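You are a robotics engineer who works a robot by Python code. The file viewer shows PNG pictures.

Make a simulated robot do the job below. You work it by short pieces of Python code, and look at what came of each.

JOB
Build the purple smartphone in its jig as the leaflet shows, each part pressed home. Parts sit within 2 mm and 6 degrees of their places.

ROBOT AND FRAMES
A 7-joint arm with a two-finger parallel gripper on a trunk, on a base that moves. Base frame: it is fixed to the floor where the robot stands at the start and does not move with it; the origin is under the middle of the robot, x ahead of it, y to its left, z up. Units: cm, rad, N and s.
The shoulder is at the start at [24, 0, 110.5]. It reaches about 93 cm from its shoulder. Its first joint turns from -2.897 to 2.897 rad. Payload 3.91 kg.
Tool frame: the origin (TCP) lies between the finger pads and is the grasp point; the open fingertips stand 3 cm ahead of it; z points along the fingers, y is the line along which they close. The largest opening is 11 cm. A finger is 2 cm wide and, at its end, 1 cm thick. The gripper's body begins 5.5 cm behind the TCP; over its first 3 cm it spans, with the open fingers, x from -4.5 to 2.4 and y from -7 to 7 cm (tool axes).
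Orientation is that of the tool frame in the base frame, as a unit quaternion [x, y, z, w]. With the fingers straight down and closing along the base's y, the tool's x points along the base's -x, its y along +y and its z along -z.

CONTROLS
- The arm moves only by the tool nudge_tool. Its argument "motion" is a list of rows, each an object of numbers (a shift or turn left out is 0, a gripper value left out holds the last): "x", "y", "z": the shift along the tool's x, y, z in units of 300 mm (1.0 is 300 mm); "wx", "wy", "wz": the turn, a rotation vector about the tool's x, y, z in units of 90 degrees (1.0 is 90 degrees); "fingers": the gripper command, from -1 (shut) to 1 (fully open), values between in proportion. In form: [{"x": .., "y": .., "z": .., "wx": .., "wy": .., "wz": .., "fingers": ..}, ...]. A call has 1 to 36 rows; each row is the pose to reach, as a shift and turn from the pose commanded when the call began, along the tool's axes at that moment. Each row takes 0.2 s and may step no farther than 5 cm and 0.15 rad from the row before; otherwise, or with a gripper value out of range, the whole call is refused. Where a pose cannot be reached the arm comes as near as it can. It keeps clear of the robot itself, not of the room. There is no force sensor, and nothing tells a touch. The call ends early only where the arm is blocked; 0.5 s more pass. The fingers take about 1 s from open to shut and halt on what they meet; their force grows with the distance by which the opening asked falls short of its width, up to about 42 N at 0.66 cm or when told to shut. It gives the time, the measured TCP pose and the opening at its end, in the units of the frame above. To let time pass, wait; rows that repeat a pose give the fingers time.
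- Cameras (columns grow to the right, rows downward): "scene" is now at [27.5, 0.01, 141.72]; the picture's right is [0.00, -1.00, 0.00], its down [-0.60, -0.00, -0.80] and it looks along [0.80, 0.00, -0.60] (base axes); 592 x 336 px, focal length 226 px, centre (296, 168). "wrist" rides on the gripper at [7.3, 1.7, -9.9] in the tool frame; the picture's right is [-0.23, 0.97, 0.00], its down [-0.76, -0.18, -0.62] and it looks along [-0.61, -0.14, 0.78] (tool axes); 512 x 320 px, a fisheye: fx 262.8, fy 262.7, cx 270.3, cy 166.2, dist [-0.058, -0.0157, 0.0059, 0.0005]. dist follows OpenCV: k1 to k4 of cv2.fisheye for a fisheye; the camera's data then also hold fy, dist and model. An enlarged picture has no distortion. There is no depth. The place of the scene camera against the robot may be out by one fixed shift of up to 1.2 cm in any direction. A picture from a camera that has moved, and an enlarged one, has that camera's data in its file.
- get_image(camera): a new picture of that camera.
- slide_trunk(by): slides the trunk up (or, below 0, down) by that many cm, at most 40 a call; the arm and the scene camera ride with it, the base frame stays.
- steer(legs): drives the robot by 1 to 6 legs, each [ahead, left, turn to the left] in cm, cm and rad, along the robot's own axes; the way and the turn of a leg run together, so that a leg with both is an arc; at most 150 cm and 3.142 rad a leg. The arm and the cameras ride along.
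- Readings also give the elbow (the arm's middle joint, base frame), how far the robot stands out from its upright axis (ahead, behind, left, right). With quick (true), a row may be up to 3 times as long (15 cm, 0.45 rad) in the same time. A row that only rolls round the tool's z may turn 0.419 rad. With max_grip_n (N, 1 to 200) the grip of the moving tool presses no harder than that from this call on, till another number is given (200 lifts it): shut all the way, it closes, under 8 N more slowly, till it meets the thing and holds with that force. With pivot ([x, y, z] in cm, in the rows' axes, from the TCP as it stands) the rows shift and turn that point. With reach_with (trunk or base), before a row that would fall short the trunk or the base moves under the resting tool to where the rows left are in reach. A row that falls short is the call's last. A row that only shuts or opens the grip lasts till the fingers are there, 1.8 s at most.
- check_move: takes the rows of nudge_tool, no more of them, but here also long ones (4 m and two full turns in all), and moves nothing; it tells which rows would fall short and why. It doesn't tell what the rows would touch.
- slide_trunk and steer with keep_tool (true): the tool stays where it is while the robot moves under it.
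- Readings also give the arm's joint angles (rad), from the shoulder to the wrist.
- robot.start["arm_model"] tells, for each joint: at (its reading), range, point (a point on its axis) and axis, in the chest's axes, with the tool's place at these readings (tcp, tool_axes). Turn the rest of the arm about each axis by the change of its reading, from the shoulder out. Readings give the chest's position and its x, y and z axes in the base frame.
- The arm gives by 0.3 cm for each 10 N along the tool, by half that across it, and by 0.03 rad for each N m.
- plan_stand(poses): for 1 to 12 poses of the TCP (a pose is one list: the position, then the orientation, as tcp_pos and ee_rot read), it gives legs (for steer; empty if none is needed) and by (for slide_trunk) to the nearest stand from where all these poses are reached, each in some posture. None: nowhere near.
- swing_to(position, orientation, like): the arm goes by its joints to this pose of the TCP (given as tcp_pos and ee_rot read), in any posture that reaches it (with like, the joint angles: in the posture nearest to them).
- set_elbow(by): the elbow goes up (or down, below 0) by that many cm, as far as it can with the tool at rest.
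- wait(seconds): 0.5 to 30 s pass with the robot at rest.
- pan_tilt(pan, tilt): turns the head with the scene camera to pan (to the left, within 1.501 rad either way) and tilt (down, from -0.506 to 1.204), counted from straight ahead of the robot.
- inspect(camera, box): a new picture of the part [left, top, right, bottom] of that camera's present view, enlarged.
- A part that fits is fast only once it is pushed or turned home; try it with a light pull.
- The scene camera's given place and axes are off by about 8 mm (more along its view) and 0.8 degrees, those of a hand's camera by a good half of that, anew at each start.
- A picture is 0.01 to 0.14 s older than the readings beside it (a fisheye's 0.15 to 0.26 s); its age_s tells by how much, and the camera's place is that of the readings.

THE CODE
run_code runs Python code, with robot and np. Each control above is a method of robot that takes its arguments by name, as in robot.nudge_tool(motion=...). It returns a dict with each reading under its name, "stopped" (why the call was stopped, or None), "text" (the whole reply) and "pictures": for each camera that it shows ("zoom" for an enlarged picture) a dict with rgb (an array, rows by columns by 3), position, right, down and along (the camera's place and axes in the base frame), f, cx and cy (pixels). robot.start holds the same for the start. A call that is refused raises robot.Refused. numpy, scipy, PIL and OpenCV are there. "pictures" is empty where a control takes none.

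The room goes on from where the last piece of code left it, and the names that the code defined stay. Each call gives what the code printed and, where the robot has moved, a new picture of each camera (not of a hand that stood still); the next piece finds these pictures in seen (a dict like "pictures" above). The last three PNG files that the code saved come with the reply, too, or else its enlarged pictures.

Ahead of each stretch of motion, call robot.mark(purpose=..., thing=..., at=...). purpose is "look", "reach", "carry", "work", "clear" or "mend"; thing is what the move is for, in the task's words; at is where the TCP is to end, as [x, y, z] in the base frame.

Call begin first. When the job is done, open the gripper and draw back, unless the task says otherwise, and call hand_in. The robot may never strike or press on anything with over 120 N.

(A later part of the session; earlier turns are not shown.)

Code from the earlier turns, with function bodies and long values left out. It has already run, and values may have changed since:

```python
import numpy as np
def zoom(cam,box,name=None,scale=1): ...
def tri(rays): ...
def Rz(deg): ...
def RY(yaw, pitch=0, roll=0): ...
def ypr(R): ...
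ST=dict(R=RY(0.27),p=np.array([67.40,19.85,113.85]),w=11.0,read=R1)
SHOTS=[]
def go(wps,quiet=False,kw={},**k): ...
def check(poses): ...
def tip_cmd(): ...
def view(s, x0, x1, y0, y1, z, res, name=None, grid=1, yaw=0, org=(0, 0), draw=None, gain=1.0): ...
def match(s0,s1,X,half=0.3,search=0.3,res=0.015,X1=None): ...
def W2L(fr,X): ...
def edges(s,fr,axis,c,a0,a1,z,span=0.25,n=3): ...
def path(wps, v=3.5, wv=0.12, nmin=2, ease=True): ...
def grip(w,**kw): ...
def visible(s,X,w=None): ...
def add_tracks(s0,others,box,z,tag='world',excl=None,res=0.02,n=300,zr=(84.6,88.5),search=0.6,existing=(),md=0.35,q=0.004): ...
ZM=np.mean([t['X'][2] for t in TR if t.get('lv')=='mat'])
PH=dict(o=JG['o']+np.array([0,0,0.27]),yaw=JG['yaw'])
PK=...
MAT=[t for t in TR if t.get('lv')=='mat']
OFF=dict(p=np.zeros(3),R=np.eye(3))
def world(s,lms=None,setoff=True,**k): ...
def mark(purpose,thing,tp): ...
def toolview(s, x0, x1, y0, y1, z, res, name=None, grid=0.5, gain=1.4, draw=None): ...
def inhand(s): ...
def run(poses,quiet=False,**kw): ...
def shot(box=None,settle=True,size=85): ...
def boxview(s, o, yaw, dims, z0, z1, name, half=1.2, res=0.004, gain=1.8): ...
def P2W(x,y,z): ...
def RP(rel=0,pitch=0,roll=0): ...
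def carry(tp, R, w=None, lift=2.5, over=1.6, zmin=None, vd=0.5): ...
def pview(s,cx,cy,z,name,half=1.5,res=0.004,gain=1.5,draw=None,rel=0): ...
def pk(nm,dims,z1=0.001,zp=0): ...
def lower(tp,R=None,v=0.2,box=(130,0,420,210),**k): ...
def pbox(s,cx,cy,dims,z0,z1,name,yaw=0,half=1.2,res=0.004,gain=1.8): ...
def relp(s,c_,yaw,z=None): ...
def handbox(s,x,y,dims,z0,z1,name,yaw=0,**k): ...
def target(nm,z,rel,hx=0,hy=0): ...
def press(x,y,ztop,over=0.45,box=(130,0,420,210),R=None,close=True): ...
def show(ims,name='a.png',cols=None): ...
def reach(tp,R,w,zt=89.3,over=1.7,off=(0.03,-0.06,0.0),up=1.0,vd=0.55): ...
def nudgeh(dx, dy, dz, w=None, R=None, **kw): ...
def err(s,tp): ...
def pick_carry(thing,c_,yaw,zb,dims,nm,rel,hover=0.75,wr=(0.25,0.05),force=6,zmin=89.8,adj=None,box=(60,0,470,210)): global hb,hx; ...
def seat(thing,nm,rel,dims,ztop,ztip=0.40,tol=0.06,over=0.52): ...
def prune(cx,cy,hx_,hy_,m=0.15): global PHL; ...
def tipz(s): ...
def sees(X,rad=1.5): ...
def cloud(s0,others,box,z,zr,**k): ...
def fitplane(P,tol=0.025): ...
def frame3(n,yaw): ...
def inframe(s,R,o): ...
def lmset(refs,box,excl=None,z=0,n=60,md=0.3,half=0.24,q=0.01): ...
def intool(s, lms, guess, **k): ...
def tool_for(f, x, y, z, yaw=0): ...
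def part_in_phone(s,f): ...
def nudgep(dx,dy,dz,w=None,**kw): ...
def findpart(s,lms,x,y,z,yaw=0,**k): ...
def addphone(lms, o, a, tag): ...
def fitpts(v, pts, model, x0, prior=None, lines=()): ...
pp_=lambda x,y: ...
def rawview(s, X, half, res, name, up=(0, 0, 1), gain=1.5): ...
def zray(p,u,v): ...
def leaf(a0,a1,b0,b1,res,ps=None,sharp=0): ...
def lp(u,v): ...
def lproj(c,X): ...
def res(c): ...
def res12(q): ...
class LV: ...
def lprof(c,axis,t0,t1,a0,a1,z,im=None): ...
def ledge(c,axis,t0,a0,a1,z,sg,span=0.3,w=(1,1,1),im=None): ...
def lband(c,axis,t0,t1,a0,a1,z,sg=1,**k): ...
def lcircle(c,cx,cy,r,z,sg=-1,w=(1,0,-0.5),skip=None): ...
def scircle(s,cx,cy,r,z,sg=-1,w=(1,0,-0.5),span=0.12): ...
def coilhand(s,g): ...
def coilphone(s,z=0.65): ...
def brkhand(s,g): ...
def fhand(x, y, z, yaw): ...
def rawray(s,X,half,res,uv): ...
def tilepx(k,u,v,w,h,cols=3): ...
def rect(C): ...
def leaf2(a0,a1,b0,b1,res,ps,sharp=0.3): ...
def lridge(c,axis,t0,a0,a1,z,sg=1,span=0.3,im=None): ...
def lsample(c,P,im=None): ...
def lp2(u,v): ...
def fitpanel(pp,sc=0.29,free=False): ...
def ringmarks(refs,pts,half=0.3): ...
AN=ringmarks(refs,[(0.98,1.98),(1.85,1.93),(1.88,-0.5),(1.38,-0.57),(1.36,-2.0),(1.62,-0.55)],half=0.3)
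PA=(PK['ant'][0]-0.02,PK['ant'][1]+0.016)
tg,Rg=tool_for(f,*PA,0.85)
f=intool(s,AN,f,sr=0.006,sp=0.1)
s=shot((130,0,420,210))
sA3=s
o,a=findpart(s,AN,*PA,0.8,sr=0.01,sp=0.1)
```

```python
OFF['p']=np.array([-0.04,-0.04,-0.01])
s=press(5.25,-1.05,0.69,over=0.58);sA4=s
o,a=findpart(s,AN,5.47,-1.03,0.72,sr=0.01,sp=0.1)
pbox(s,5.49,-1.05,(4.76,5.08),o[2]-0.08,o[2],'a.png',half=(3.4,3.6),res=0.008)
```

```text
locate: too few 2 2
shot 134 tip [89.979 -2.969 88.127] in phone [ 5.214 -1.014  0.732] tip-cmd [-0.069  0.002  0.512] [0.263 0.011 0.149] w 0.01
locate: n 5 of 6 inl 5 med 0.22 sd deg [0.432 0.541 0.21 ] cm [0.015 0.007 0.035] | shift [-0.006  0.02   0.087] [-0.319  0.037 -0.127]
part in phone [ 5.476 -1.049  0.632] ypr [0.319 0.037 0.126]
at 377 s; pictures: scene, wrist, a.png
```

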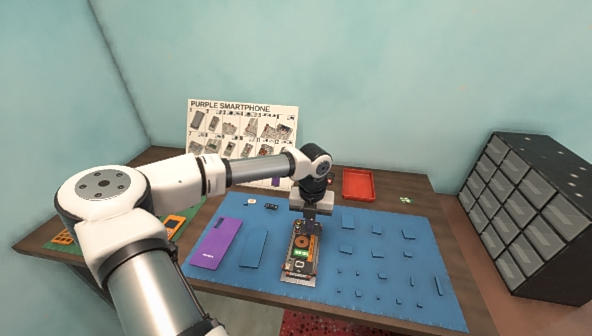

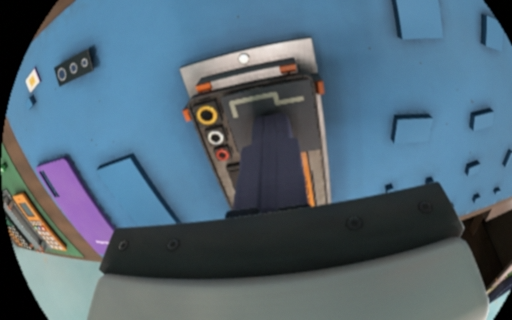

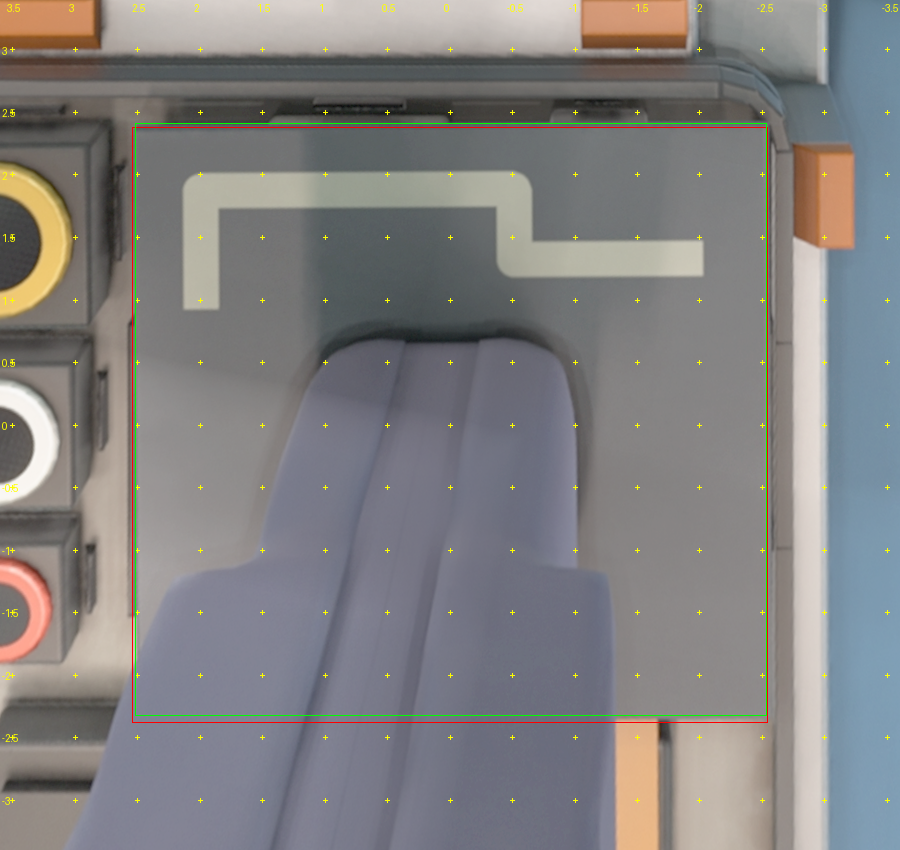

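```python
for X in ([94,24,ZM+0.9],[88,23,ZM+0.9],[82,25,ZM+0.9]):
    print(X,[(t[0],t[2]) for t in sees(np.array(X),1.2)])
print(len(PHL),[np.round(W2L(PH,t['X']),1).tolist() for t in PHL if abs(W2L(PH,t['X'])[0])>8.2 or abs(W2L(PH,t['X'])[1])>3.7])
print([np.round(t['X'][:2],1).tolist() for t in MAT])
```

```text
[94, 24, np.float64(86.01957950508303)] [(0, 51.5), (61, 16.5), (62, 16.5)]
[88, 23, np.float64(86.01957950508303)] [(0, 47.6), (1, 29.1), (2, 20.4), (61, 16.0), (62, 16.0), (118, 33.6), (131, 34.4)]
[82, 25, np.float64(86.01957950508303)] [(0, 44.4), (1, 28.0), (2, 19.5)]
38 []
[[77.2, 27.4], [76.9, 25.5], [73.1, 5.8], [74.6, 9.6], [73.5, 3.8], [78.0, 27.3], [77.6, 25.4], [76.5, 23.5], [73.9, 5.7], [77.6, 29.4], [96.8, 9.3], [96.8, -3.5], [80.2, -6.9], [73.1, 1.8], [74.2, 7.7], [78.3, 29.3], [77.2, 23.4], [101.2, 18.3], [100.8, 13.6], [97.2, -9.1], [92.5, -36.4], [87.7, -35.8], [86.8, -17.9], [83.8, -16.6], [83.6, 4.6], [80.1, -28.1], [79.3, -20.0], [68.9, -20.8], [89.9, -14.4], [86.0, -23.5], [94.4, 13.0], [93.7, 12.9], [93.0, 10.7], [86.9, -28.4], [78.0, -6.0], [72.9, -31.4], [87.9, -35.3], [76.0, -35.3], [66.1, -35.5], [66.5, -33.5], [66.8, -31.6], [67.2, -29.6], [67.6, -27.7], [67.9, -25.7], [68.3, -23.7], [68.7, -21.8], [69.1, -19.8], [69.4, -17.8], [69.8, -15.9], [70.2, -13.9], [70.5, -12.0], [70.9, -10.0], [71.3, -8.0], [71.7, -6.1], [72.0, -4.1], [72.4, -2.2], [72.8, -0.2]]
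at 377 s; pictures: none, as the robot has not moved
```

```python
for k,i in enumerate((2,61,117,1)): view(SHOTS[i],78,98,16,30,ZM+0.92,0.03,'t%d.png'%k,gain=1.4)
show(['t%d.png'%k for k in range(4)],'a.png')
XB=np.array([88,23,ZM+0.6])
rawview(SHOTS[131],XB,(9,3.5),0.012,'t0.png');rawview(SHOTS[124],XB,(9,3.5),0.012,'t1.png');rawview(SHOTS[117],np.array([95,22,ZM+0.6]),(6,2),0.008,'t2.png')
show(['t0.png','t1.png','t2.png'],'b.png',cols=1)
```

```text
at 377 s; pictures: a.png, b.png
```

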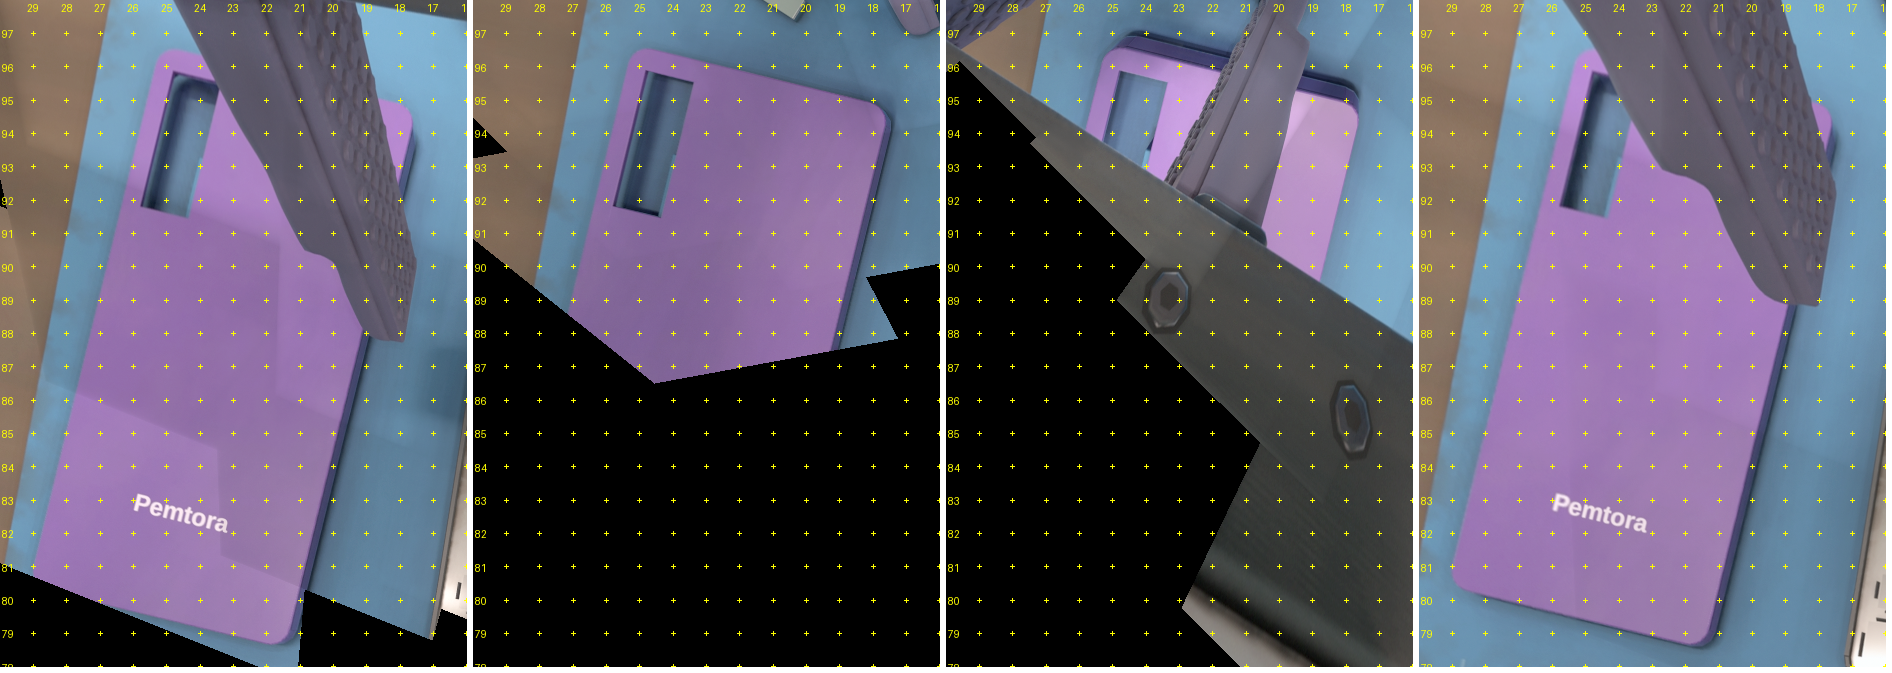

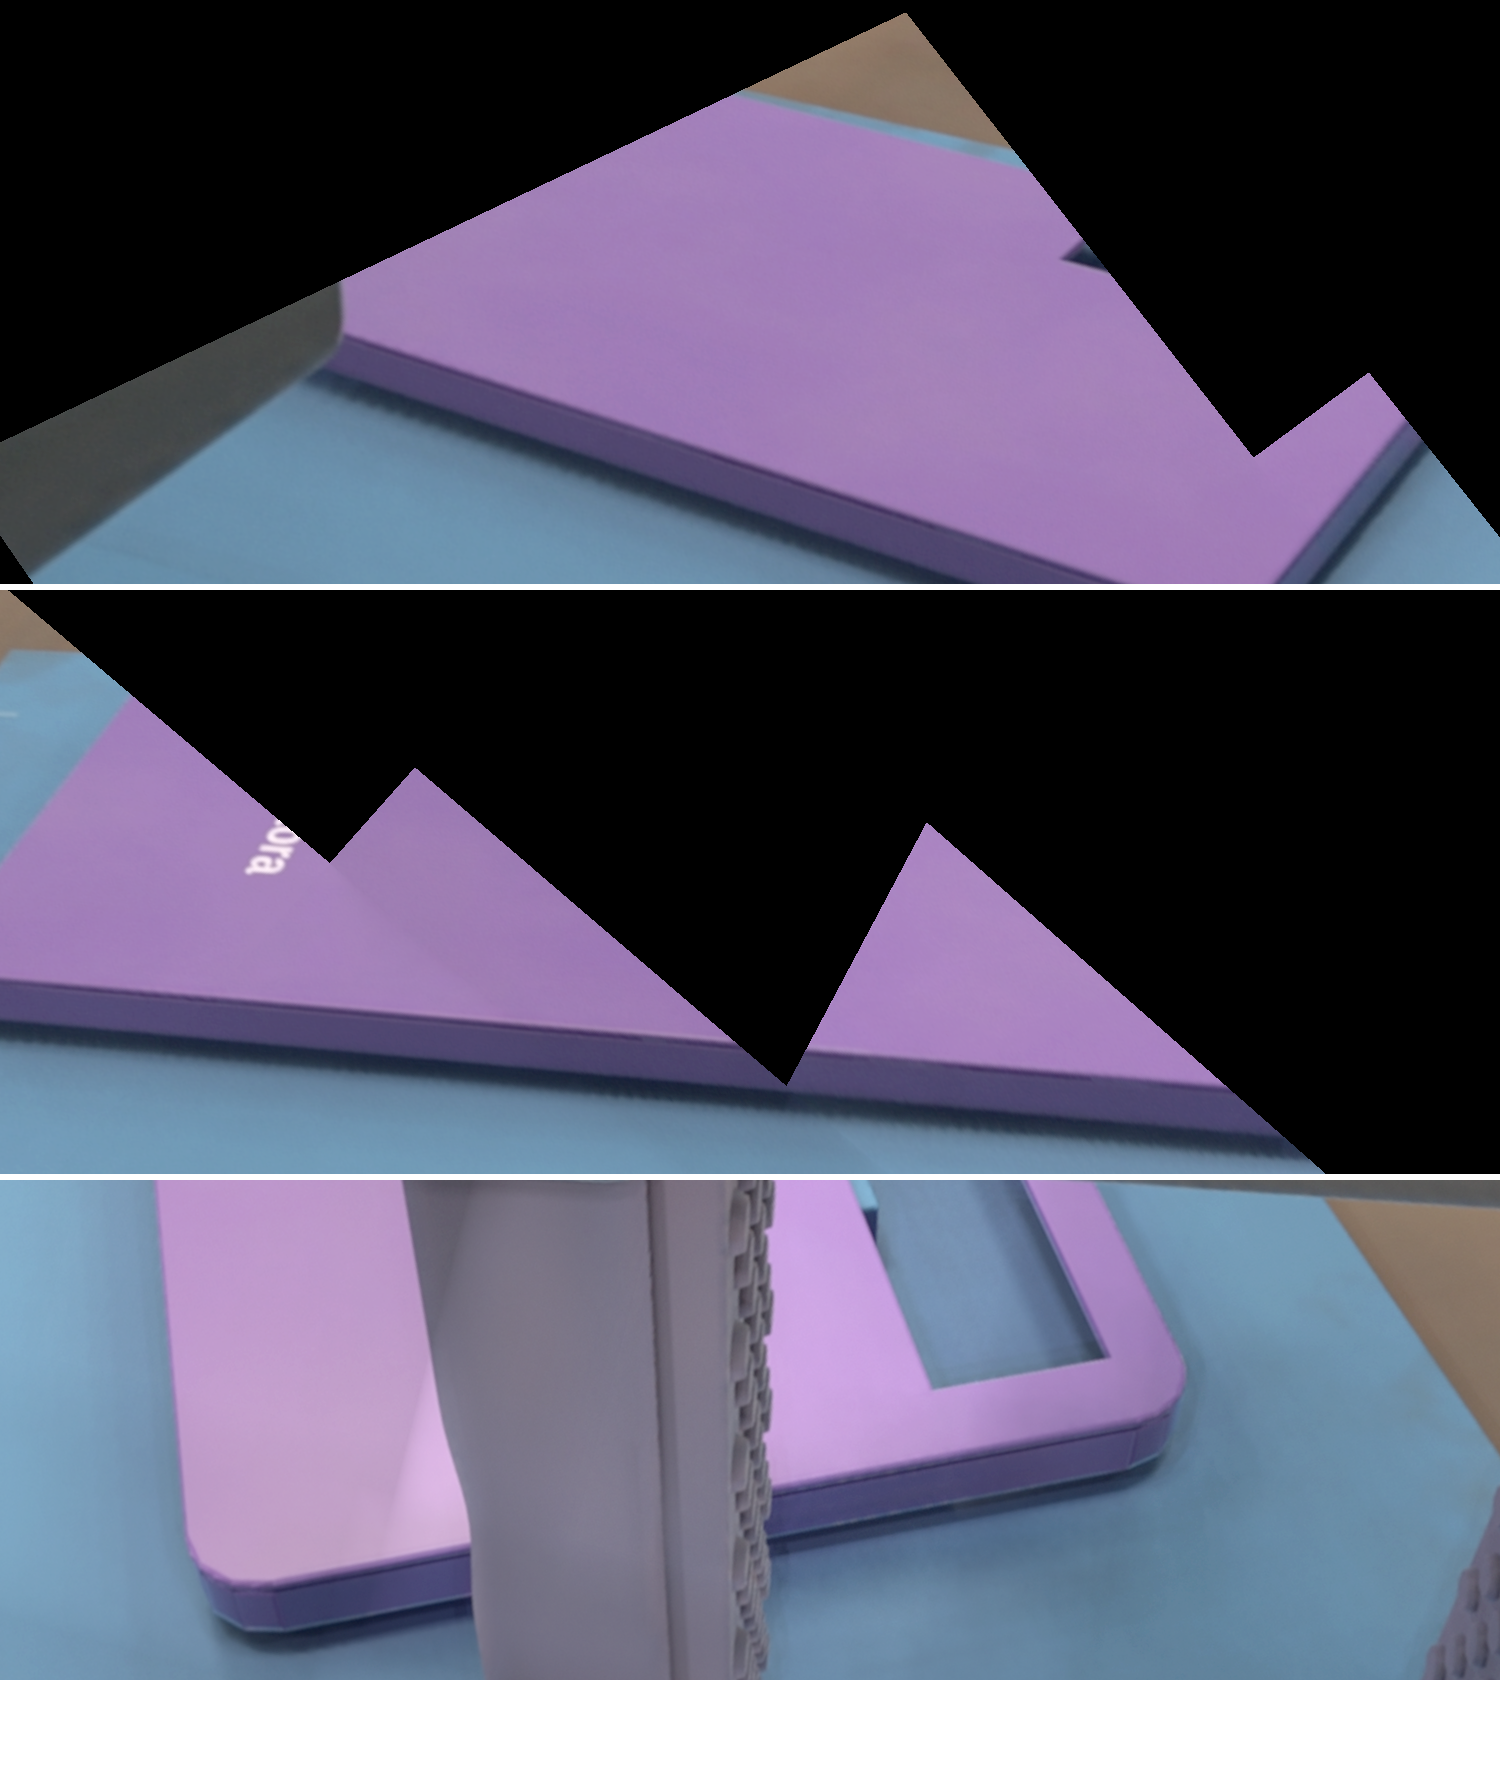

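```python
P=cloud(SHOTS[2],[SHOTS[i] for i in (1,124,0)],(81.8,83.4,22.9,26.2),ZM+0.92,(ZM+0.6,ZM+1.3));print(np.round(P[:,2]-ZM,3) if len(P) else P)
cK_=np.array([87.6,23.25,ZM+0.9]);yK_=-13.5
fr=dict(o=np.r_[cK_[:2],0],yaw=yK_)
for k,i in enumerate((2,61,117,1)): boxview(SHOTS[i],cK_,yK_,(16.44,7.6),cK_[2]-0.5,cK_[2],'t%d.png'%k,half=(9.2,4.5),res=0.019,gain=1.4)
show(['t%d.png'%k for k in range(4)],'a.png')
for i in (1,2,61,116,117,124,131):
    s_=SHOTS[i];E=lambda ax,c,a0,a1,sp=0.3,n=1:[e[0] for e in edges(s_,fr,ax,c,a0,a1,cK_[2],span=sp,n=n)]
    print(i,'top',E('x',8.22,-3,-2),E('x',8.22,2.4,3),'bot',E('x',-8.22,-3,-2),E('x',-8.22,0,1),'left',E('y',3.8,6,7),E('y',3.8,-6,-5),'right',E('y',-3.8,6.5,7.2),E('y',-3.8,-6,-5),'win',E('x',7.6,2.2,3),E('x',3.4,2.2,3),E('y',3.3,5,7),E('y',1.9,6.5,7.3))
```

```text
[0.927 0.928 0.93  0.931 0.924 0.925 0.929 0.931 0.928 0.926 0.928 0.929 0.93  0.923 0.93  0.93  0.926 0.93  0.931 0.931 0.929]
1 top [7.954] [7.946] bot [-8.398] [-8.375] left [4.014] [4.07] right [-3.935] [-3.872] win [7.61] [3.504] [3.46] [2.121]
2 top [8.335] [8.355] bot [-8.361] [-8.37] left [4.02] [4.058] right [-3.925] [-3.875] win [7.697] [3.504] [3.466] [1.976]
61 top [8.345] [8.361] bot [] [] left [4.036] [] right [-3.913] [] win [7.687] [3.517] [3.485] [1.993]
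116 top [8.305] [8.359] bot [-8.088] [] left [4.024] [] right [-3.892] [-3.677] win [7.667] [3.13] [3.413] [1.959]
117 top [8.311] [8.364] bot [-8.0] [] left [4.02] [] right [-3.891] [-4.008] win [7.675] [3.17] [3.411] [1.957]
124 top [] [] bot [-8.389] [-8.375] left [] [] right [] [-3.899] win [] [] [] []
131 top [8.355] [] bot [] [] left [] [] right [-3.931] [] win [] [3.471] [] []
at 377 s; pictures: a.png
```

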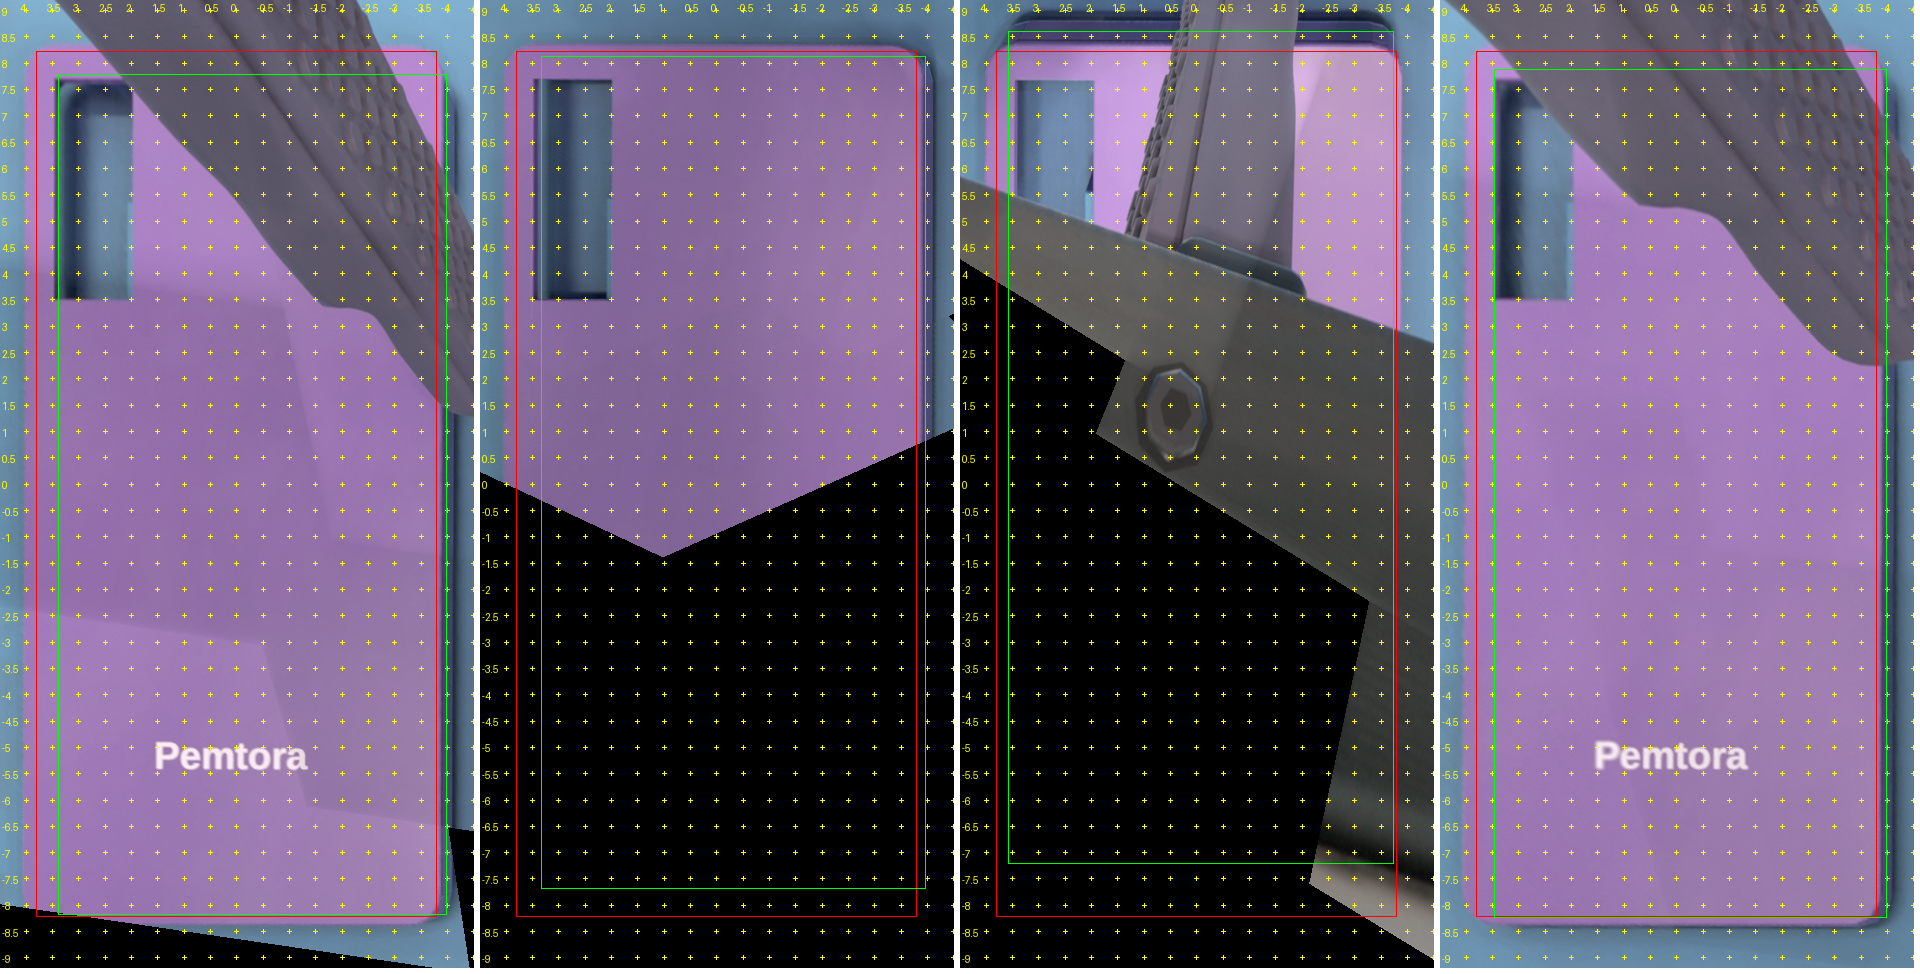

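```python
cV=np.r_[(cK_+Rz(yK_)@np.array([-0.02,0.058,0]))[:2],ZM+0.928];yV=yK_-0.19;RV=Rz(yV)
def outside(X):
    q=W2L(PH,X);return abs(q[0])<8.3 and abs(q[1])<3.9
JIG=[]
c0=P2W(8,0,0)
for ref,oth in ((131,(118,120,133,112,100,106,82,88,91)),(118,(131,132,112,100,106,82,88,91))):
    T=add_tracks(SHOTS[ref],[SHOTS[i] for i in oth],(c0[0]-3,c0[0]+4,c0[1]-6,c0[1]+6),PH['o'][2]-0.3,excl=outside,zr=(85,88),res=0.015,md=0.3,search=1.2,existing=JIG,tag='jig');JIG+=T
for t in JIG: print(np.round(W2L(PH,t['X']),2),list(t['ob']))
pview(SHOTS[133],8.5,0,0.1,'t0.png',half=(3,5),res=0.01);pview(SHOTS[120],8.5,0,0.1,'t1.png',half=(3,5),res=0.01);show(['t0.png','t1.png'],cols=1)
```

```text
[ 9.71 -4.27 -1.82] [131, 133, 82, 88, 91]
at 377 s; pictures: a.png
```

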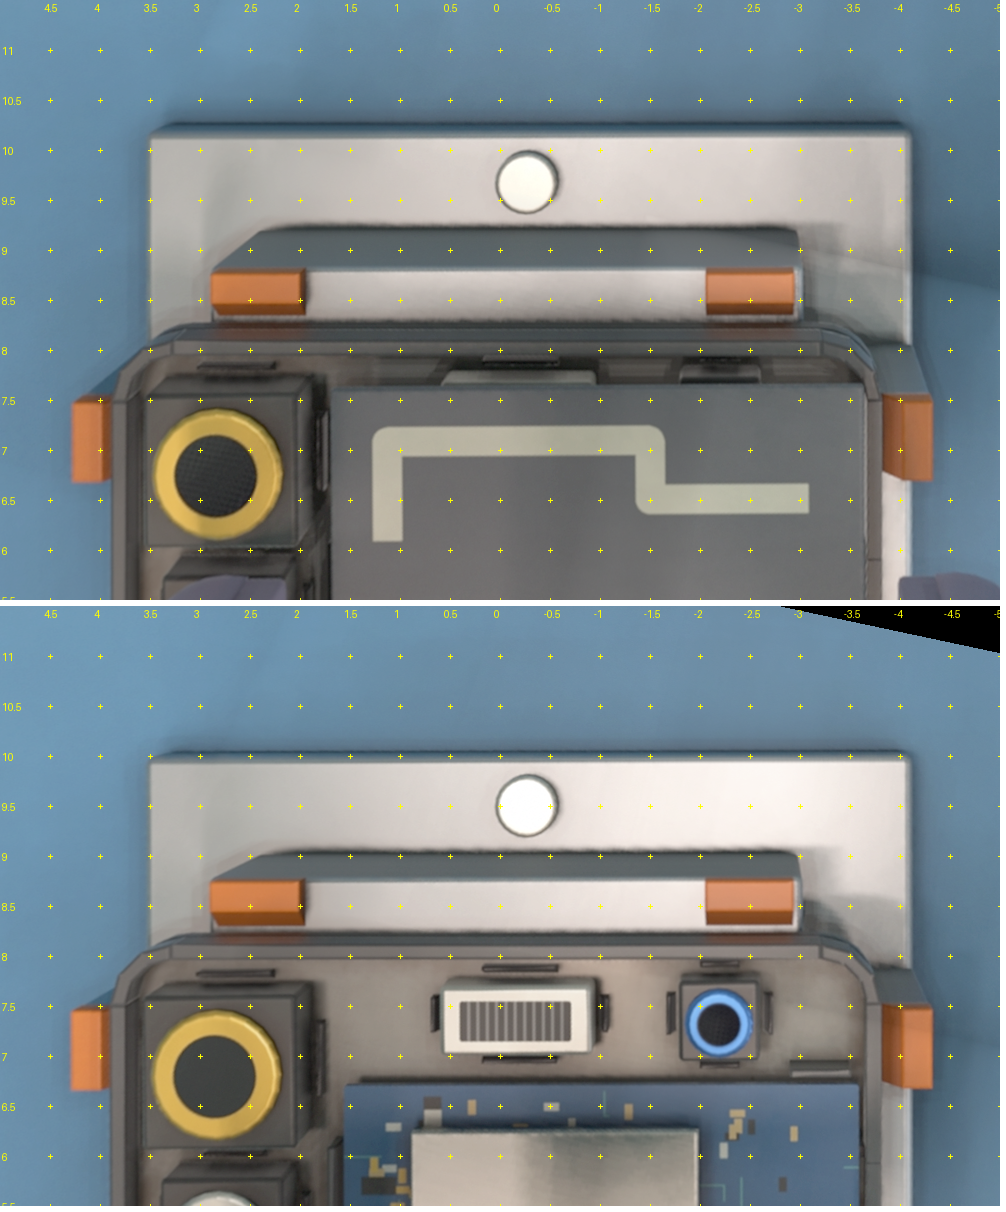

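```python
def mkmark(ref,X,oth,half=0.35,search=0.35,thr=0.8,tag='jig'):
    s0=SHOTS[ref];o0,d0=s0.ray(X);X=np.array(X,float)
    for se in (search,0.1):
        rays=[(o0,d0)];used=[ref]
        for i in oth:
            s_=SHOTS[i]
            if i==ref or s_.fix is None or not visible(s_,X[None])[0]: continue
            m=match(s0,s_,X,half,se,0.015)
            if m is None or m[1]<thr: continue
            Y,e=tri([(o0,d0),s_.ray(m[0])])
            if e[0]<0.025: rays.append(s_.ray(m[0]));used.append(i)
        if len(rays)<2: return None
        while True:
            Y,e=tri(rays);j=int(np.argmax(e[1:]))+1
            if e[j]<0.025 or len(rays)<3: break
            rays.pop(j);used.pop(j)
        X=o0+d0*(Y[2]-o0[2])/d0[2]
    ang=max(np.linalg.norm(np.cross(d0,r_[1])) for r_ in rays)
    return dict(X=X,refs=[s0],half=half,tag=tag,ob={},ang=ang,used=used)
def onz(ref,x,y,zp,z):
    o_,d=SHOTS[ref].ray(P2W(x,y,zp));return o_+d*(PH['o'][2]+z-o_[2])/d[2]
oth=[133,132,131,119,118,121,112,114,100,102,106,108,82,84,88,90,91,97,21,24,32,34,4,6]
JIG=[]
for (x,y,z,h) in [(9.52,-0.28,-1.7,0.45),(8.7,2.8,-0.15,0.3),(8.7,2.0,-0.15,0.3),(8.7,-2.1,-0.15,0.3),(8.7,-2.9,-0.15,0.3),(7.45,4.25,-0.15,0.25),(6.7,4.25,-0.15,0.25),(7.45,-4.28,-0.15,0.25),(6.72,-4.28,-0.15,0.25),(9.92,3.45,-1.85,0.35),(9.92,-4.05,-1.85,0.35)]:
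    t=mkmark(120,onz(120,x,y,0.1,z),oth,h)
    if t: JIG.append(t);print(np.round(W2L(PH,t['X']),3),round(t['ang'],2),t['used'])
```

```text
[ 9.289 -0.    -1.67 ] 0.1 [120, 133, 132, 131, 119, 118, 121]
[8.706 2.789 0.13 ] 0.01 [120, 119, 118, 121]
[ 8.643  2.096 -0.203] 0.11 [120, 133, 132, 131, 119, 118, 121]
[ 8.609 -2.085 -0.387] 0.11 [120, 133, 132, 131, 119, 118, 121]
[ 8.56  -2.918 -0.647] 0.01 [120, 119, 118, 121]
[ 7.414  4.313 -0.033] 0.1 [120, 133, 132, 131, 119, 118, 121]
[ 6.651  4.32  -0.049] 0.1 [120, 133, 132, 131, 119, 118, 121]
[ 7.415 -4.295 -0.027] 0.11 [120, 133, 132, 131, 119, 118, 121]
[ 6.477 -4.369 -0.65 ] 0.01 [120, 119, 118, 121]
[ 9.712  4.291 -1.918] 0.1 [120, 133, 132, 131, 119, 118, 121]
[ 9.72  -4.251 -1.845] 0.54 [120, 133, 132, 131, 119, 118, 121, 82, 88, 90, 91, 21, 24, 32, 34]
at 377 s; pictures: none, as the robot has not moved
```

```python
JIG=[]
for (x,y,z,h) in [(9.52,-0.28,-1.68,0.45),(8.7,2.8,-0.04,0.3),(8.7,2.0,-0.04,0.3),(8.7,-2.1,-0.04,0.3),(8.7,-2.9,-0.04,0.3),(7.45,4.25,-0.04,0.25),(6.7,4.25,-0.04,0.25),(7.45,-4.28,-0.04,0.25),(6.72,-4.28,-0.04,0.25),(9.92,3.45,-1.87,0.35),(9.92,-4.05,-1.87,0.35)]:
    JIG.append(dict(X=onz(120,x,y,0.1,z),refs=[SHOTS[120]],half=h,tag='jig',ob={}))
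print([np.round(W2L(PH,t['X']),2).tolist() for t in JIG])
PHL+=JIG
world(sA4,setoff=False);o,a=findpart(sA4,AN,5.47,-1.03,0.70,sr=0.01,sp=0.1)
world(sA3,setoff=False);o,a=findpart(sA3,AN,5.47,-1.03,0.75,sr=0.01,sp=0.1)
tp=cV+RV@np.array([0.1,0,-0.38])
wps=reach(tp,RY(yV+180),9.0,zt=90.0,off=(0.04,-0.03,0.02));ps=path(wps);check(ps)
```

```text
[[9.29, 0.0, -1.68], [8.67, 2.85, -0.04], [8.67, 2.04, -0.04], [8.67, -2.1, -0.04], [8.67, -2.9, -0.04], [7.41, 4.32, -0.04], [6.65, 4.32, -0.04], [7.41, -4.3, -0.04], [6.67, -4.3, -0.04], [9.72, 4.27, -1.87], [9.72, -4.25, -1.87]]
locate: n 13 of 14 inl 11 med 1.14 sd deg [0.064 0.069 0.039] cm [0.004 0.004 0.012] | shift [0.037 0.025 0.025] [ 0.031  0.021 -0.026]
shot 134 tip [90.016 -2.944 88.152] in phone [ 5.245 -0.982  0.757] tip-cmd [-0.032  0.027  0.537] [0.294 0.032 0.123] w 0.01
locate: n 5 of 6 inl 5 med 0.14 sd deg [0.431 0.541 0.21 ] cm [0.015 0.007 0.035] | shift [-0.035 -0.012  0.05 ] [-0.329  0.014 -0.155]
part in phone [ 5.505 -1.016  0.65 ] ypr [0.328 0.014 0.155]
locate: n 25 of 27 inl 23 med 0.16 sd deg [0.067 0.054 0.029] cm [0.004 0.003 0.006] | shift [ 0.053  0.019 -0.014] [0.087 0.015 0.021]
shot 133 tip [90.063 -3.008 88.606] in phone [ 5.303 -1.036  1.212] tip-cmd [-0.092 -0.026 -0.01 ] [ 0.269 -0.064  0.028] w 5.5
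locate: n 5 of 6 inl 5 med 0.17 sd deg [0.436 0.543 0.212] cm [0.016 0.006 0.036] | shift [ 0.013 -0.003  0.001] [-0.365 -0.035 -0.179]
part in phone [ 5.458 -1.025  0.749] ypr [ 0.364 -0.035  0.179]
every row is in reach
at 377 s; pictures: scene, wrist
```

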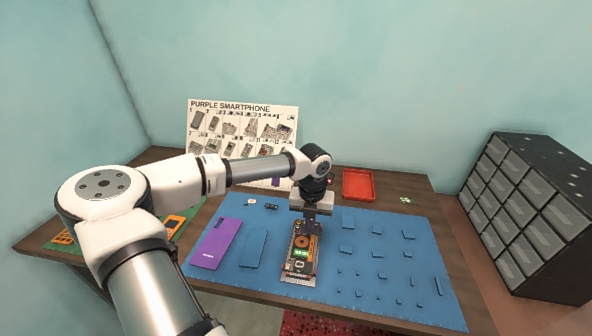

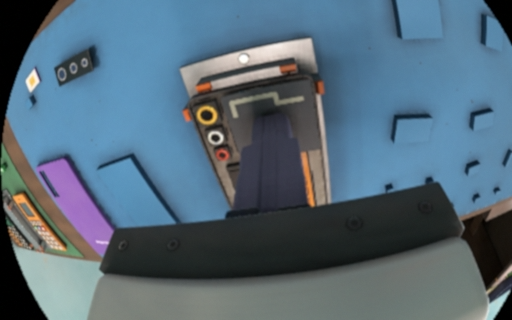

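```python
mark('reach','purple back cover',tp)
run(ps,quiet=True)
s=shot((0,0,512,260));sV0=s
world(s);v=relp(s,cV,yV,cV[2])
toolview(s,-9.2,9.2,-5.2,5.2,-v[2],0.016,'a.png',gain=1.4)
print(s.read['joint angles'])
```

```text
locate: n 4 of 6 inl 4 med 0.08 sd deg [0.069 0.071 0.065] cm [0.014 0.016 0.029] | shift [ 0.01   0.046 -0.028] [ 0.012 -0.01   0.016]
shot 135 tip [87.604 23.282 85.641] in phone [-2.003 24.338 -1.754] tip-cmd [-0.047 -0.035 -0.006] [ 0.354 -0.088 -0.007] w 9.0
tip rel part [ 0.016 -0.025 -0.406] ypr [-179.646   -0.088   -0.007]
[-1.382, 1.745, 1.742, 1.834, 1.442, 1.363, -0.185]
at 381 s; pictures: scene, wrist, a.png
```

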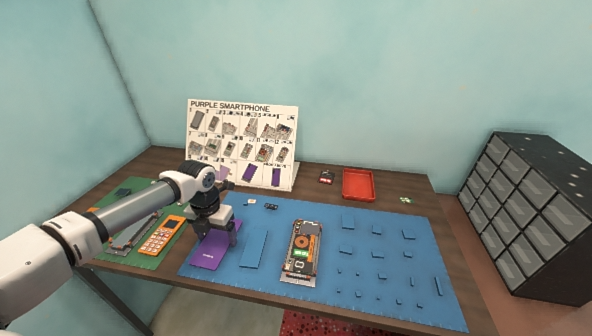

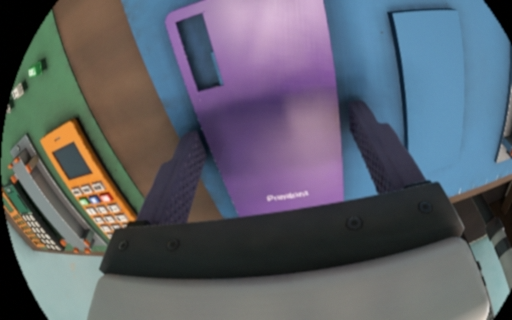

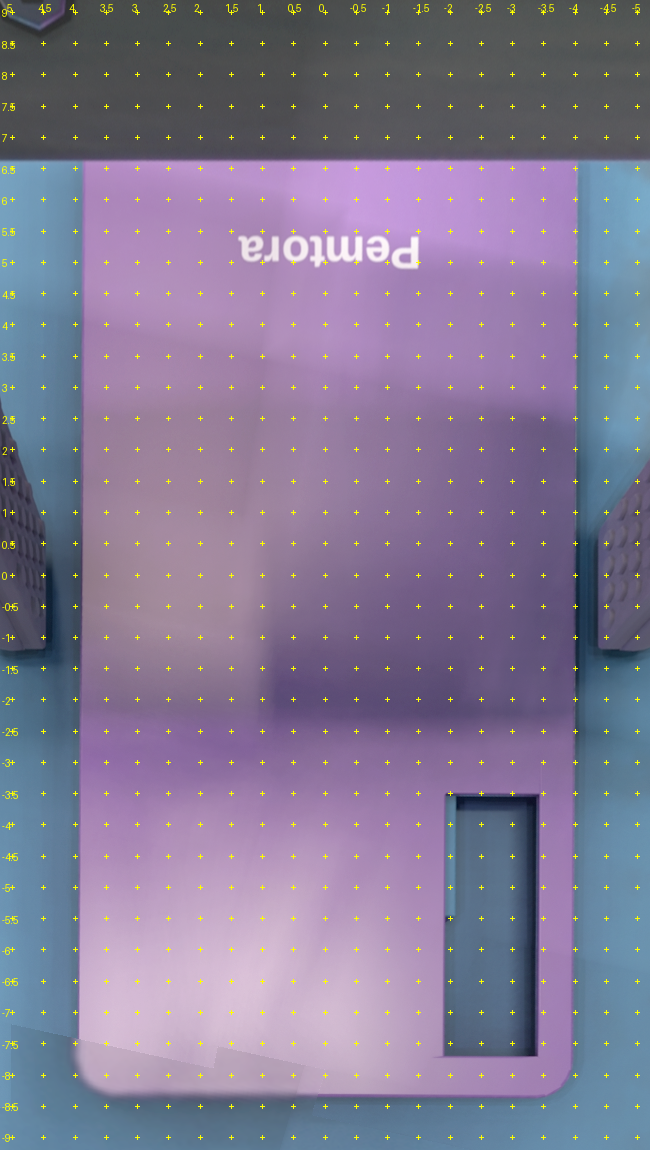

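```python
grip(0,max_grip_n=12,quiet=True)
s=shot((60,0,470,230));sV1=s;world(s);v=relp(s,cV,yV,cV[2])
def covhand(s,z):
    h=inhand(s);fr=dict(o=np.zeros(3),yaw=0);E=lambda ax,c,a0,a1,sp=0.2:edges(h,fr,ax,c,a0,a1,z,span=sp,n=1)[0][0]
    xs=np.array([-6.8,-5,-3,3.5,5.3]);l=np.array([E('y',3.95,x-0.4,x+0.4) for x in xs]);r=np.array([E('y',-3.97,x-0.4,x+0.4) for x in xs])
    k=np.polyfit(xs,(l+r)/2,1);print('L',l,'R',r,'W',l-r,'yc %.3f yaw %.3f'%(k[1],np.degrees(k[0])))
    w_=(E('x',-3.5,-3.1,-2.3),E('x',-7.7,-3.1,-2.3),E('x',-8.34,-2.8,-1.8));print('win',w_,'y',E('y',-1.92,-7,-6),E('y',-3.42,-7,-6));return k,w_
covhand(sV0,0.40);covhand(s,0.40)
pz=zoom('scene',[262,214,342,290],'b.png',scale=3)
toolview(s,-9.2,9.2,-5.2,5.2,0.40,0.016,'a.png',gain=1.4)
```

```text
locate: too few 1 3
shot 136 tip [87.616 23.256 85.64 ] in phone [-1.986 24.314 -1.755] tip-cmd [-0.035 -0.062 -0.008] [-0.17   0.006  0.026] w 7.91
tip rel part [ 0.035 -0.049 -0.408] ypr [179.83    0.006   0.026]
L [3.933 3.921 3.925 3.892 3.881] R [-3.946 -3.958 -4.    -4.03  -4.04 ] W [7.879 7.879 7.925 7.922 7.921] yc -0.049 yaw -0.337
win (-3.544, -7.704, -8.318) y -1.895 -3.421
L [3.927 3.931 3.958 3.947 3.981] R [-3.95  -3.944 -3.968 -3.947 -3.94 ] W [7.877 7.875 7.926 7.894 7.921] yc 0.002 yaw 0.117
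win (-3.522, -7.68, -8.297) y -1.901 -3.423
at 382 s; pictures: scene, wrist, b.png, a.png
```

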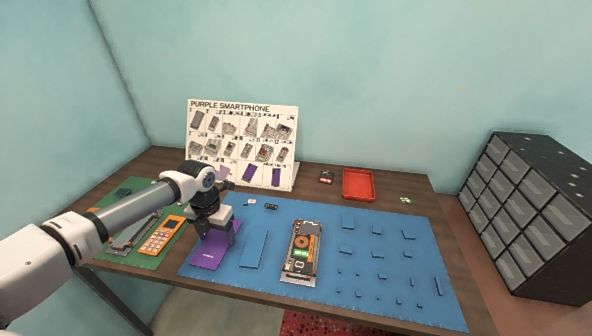

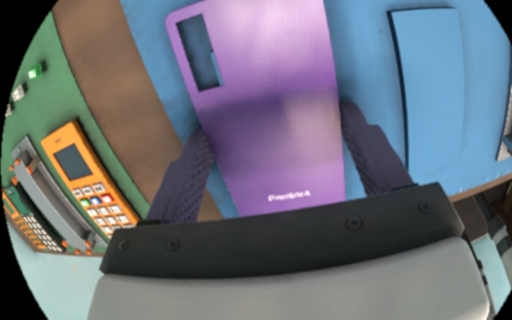

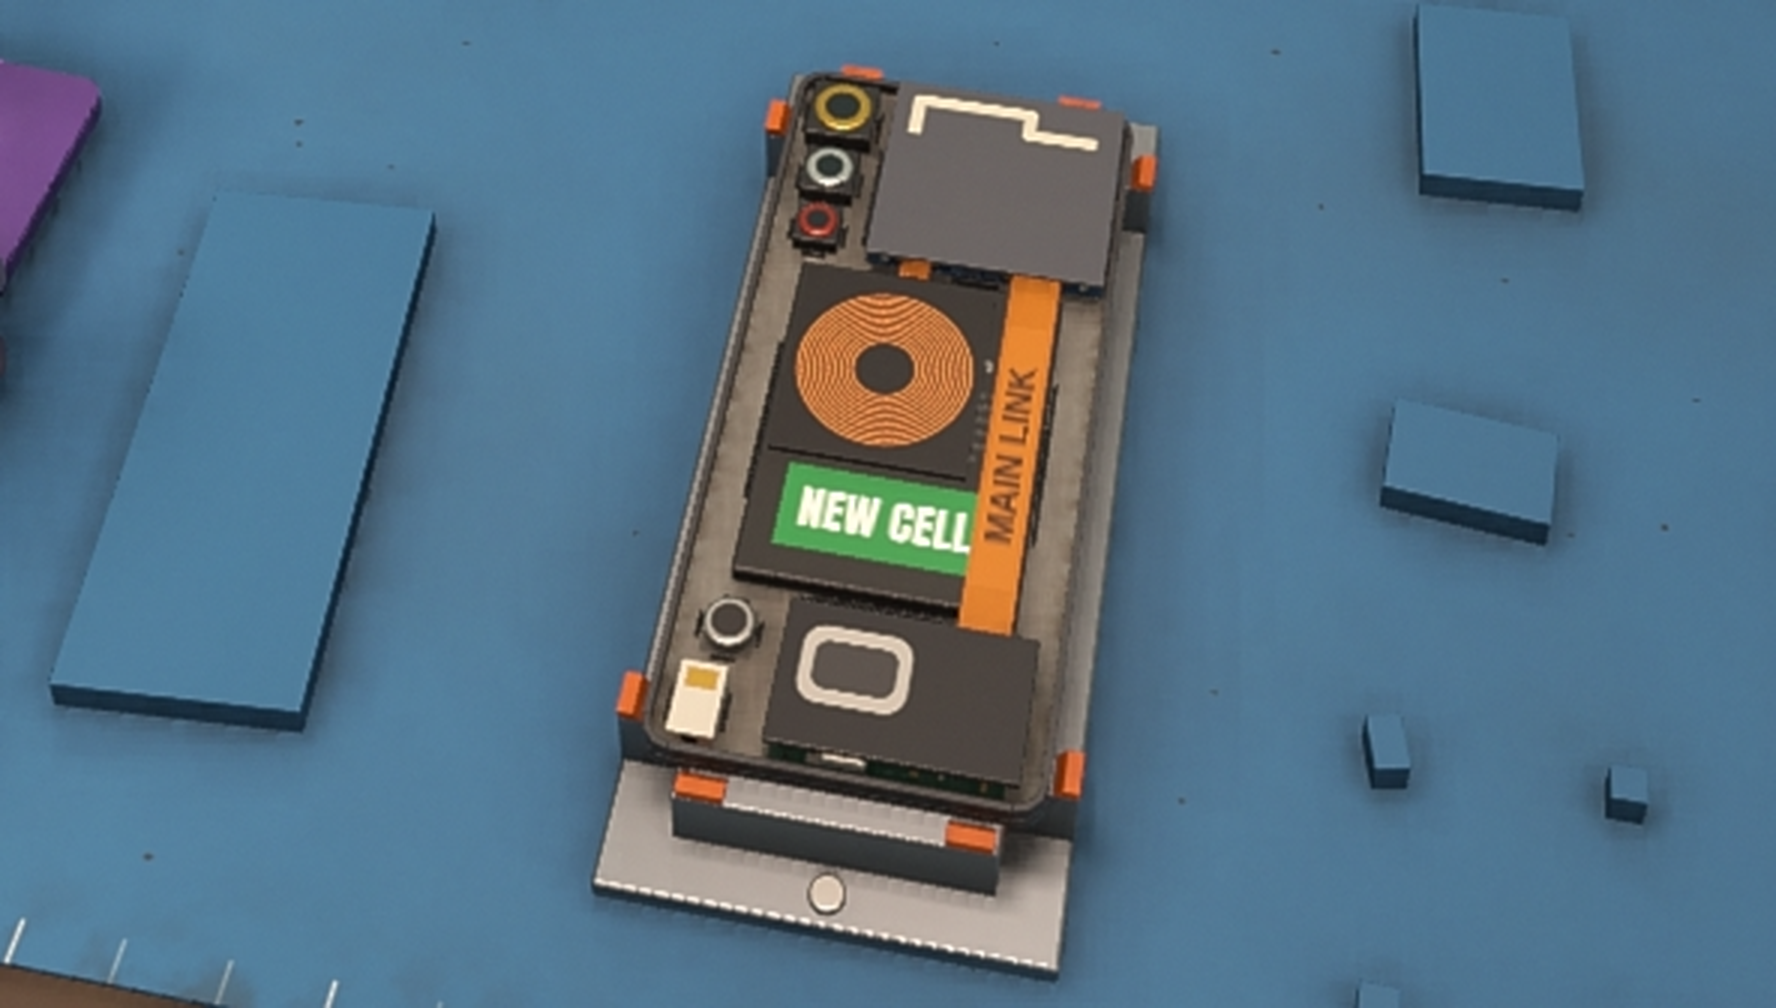

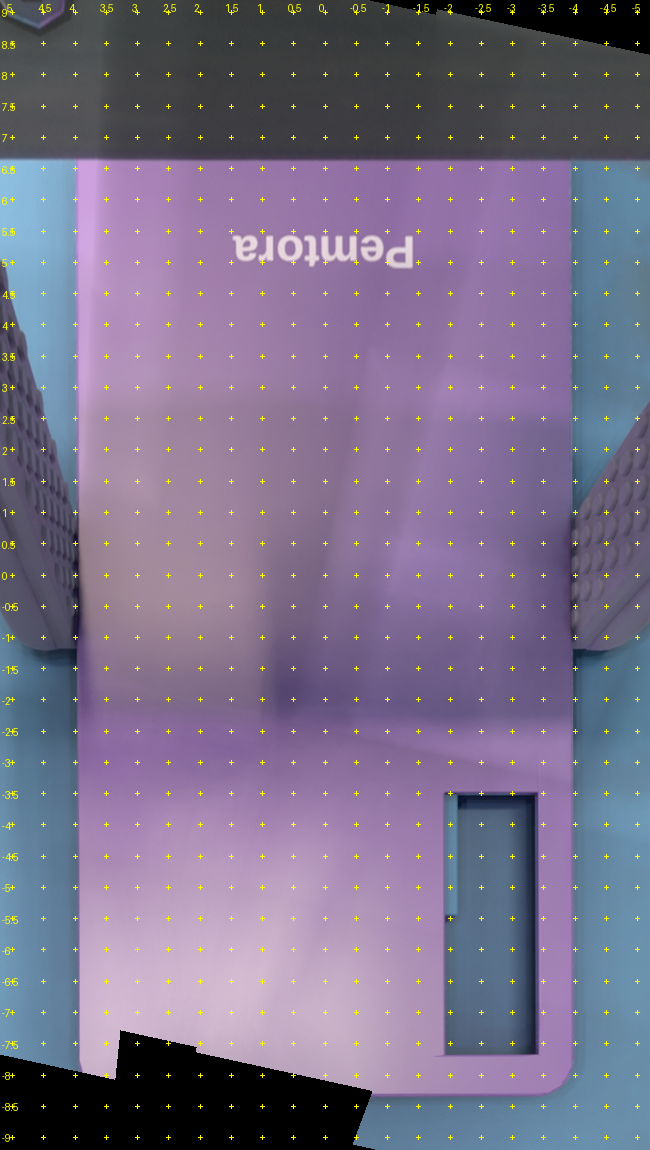

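```python
f=fhand(0.025,0.002,0.40,0.117+180);fV=f
PHL0=list(PHL);PHL=[t for t in PHL if t['tag']=='jig']
OFF.update(p=np.array([0.03,-0.07,-0.04]),R=Rz(0.1))
tg,Rg=tool_for(f,0,0,0.85+0.7);print(ypr(Rg),W2L(PH,tg))
mark('carry','purple back cover',tool_for(f,0,0,0.95)[0])
go(carry(tg,Rg,zmin=90.4,over=1.2),quiet=True)
s=shot((20,0,500,210));sV2=s
world(s);covhand(s,0.40);o,a=part_in_phone(s,f)
print([np.round(W2L(PH,t['X']),1).tolist() for t in s.last['used']],np.round(s.last['e'],1))
pview(s,1,0,0.3,'a.png',half=(9.2,5.2),res=0.014)
```

```text
[169.162   0.     -0.   ] [0.025 0.002 1.15 ]
locate: n 11 of 20 inl 11 med 0.15 sd deg [0.039 0.061 0.016] cm [0.007 0.009 0.009] | shift [ 0.018  0.003 -0.121] [ 0.02  -0.009 -0.022]
shot 137 tip [85.04  -0.932 88.644] in phone [-0.018  0.069  1.249] tip-cmd [-0.     0.004  0.059] [ 0.044  0.177 -0.233] w 7.91
L [3.928 3.935 3.958 3.981 4.106] R [-3.943 -3.972 -3.959 -3.944 -3.93 ] W [7.871 7.907 7.917 7.925 8.036] yc 0.024 yaw 0.390
win (-3.47, -7.679, -8.349) y -1.891 -3.423
part in phone [-0.045  0.069  1.649] ypr [-0.056 -0.177 -0.233]
[[9.6, 12.4, -2.3], [12.0, -0.2, -2.3], [12.3, 22.0, -2.3], [12.8, 17.2, -2.3], [1.7, -15.5, -2.3], [0.2, -27.6, -2.3], [-2.2, -19.8, -2.3], [6.6, 15.5, -2.3], [5.9, 15.3, -2.3], [5.7, 13.0, -2.3], [9.7, 4.3, -1.9]] [0.1 0.6 0.2 0.1 0.2 0.1 0.1 0.2 0.1 0.1 1.8]
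at 386 s; pictures: scene, wrist, a.png
```

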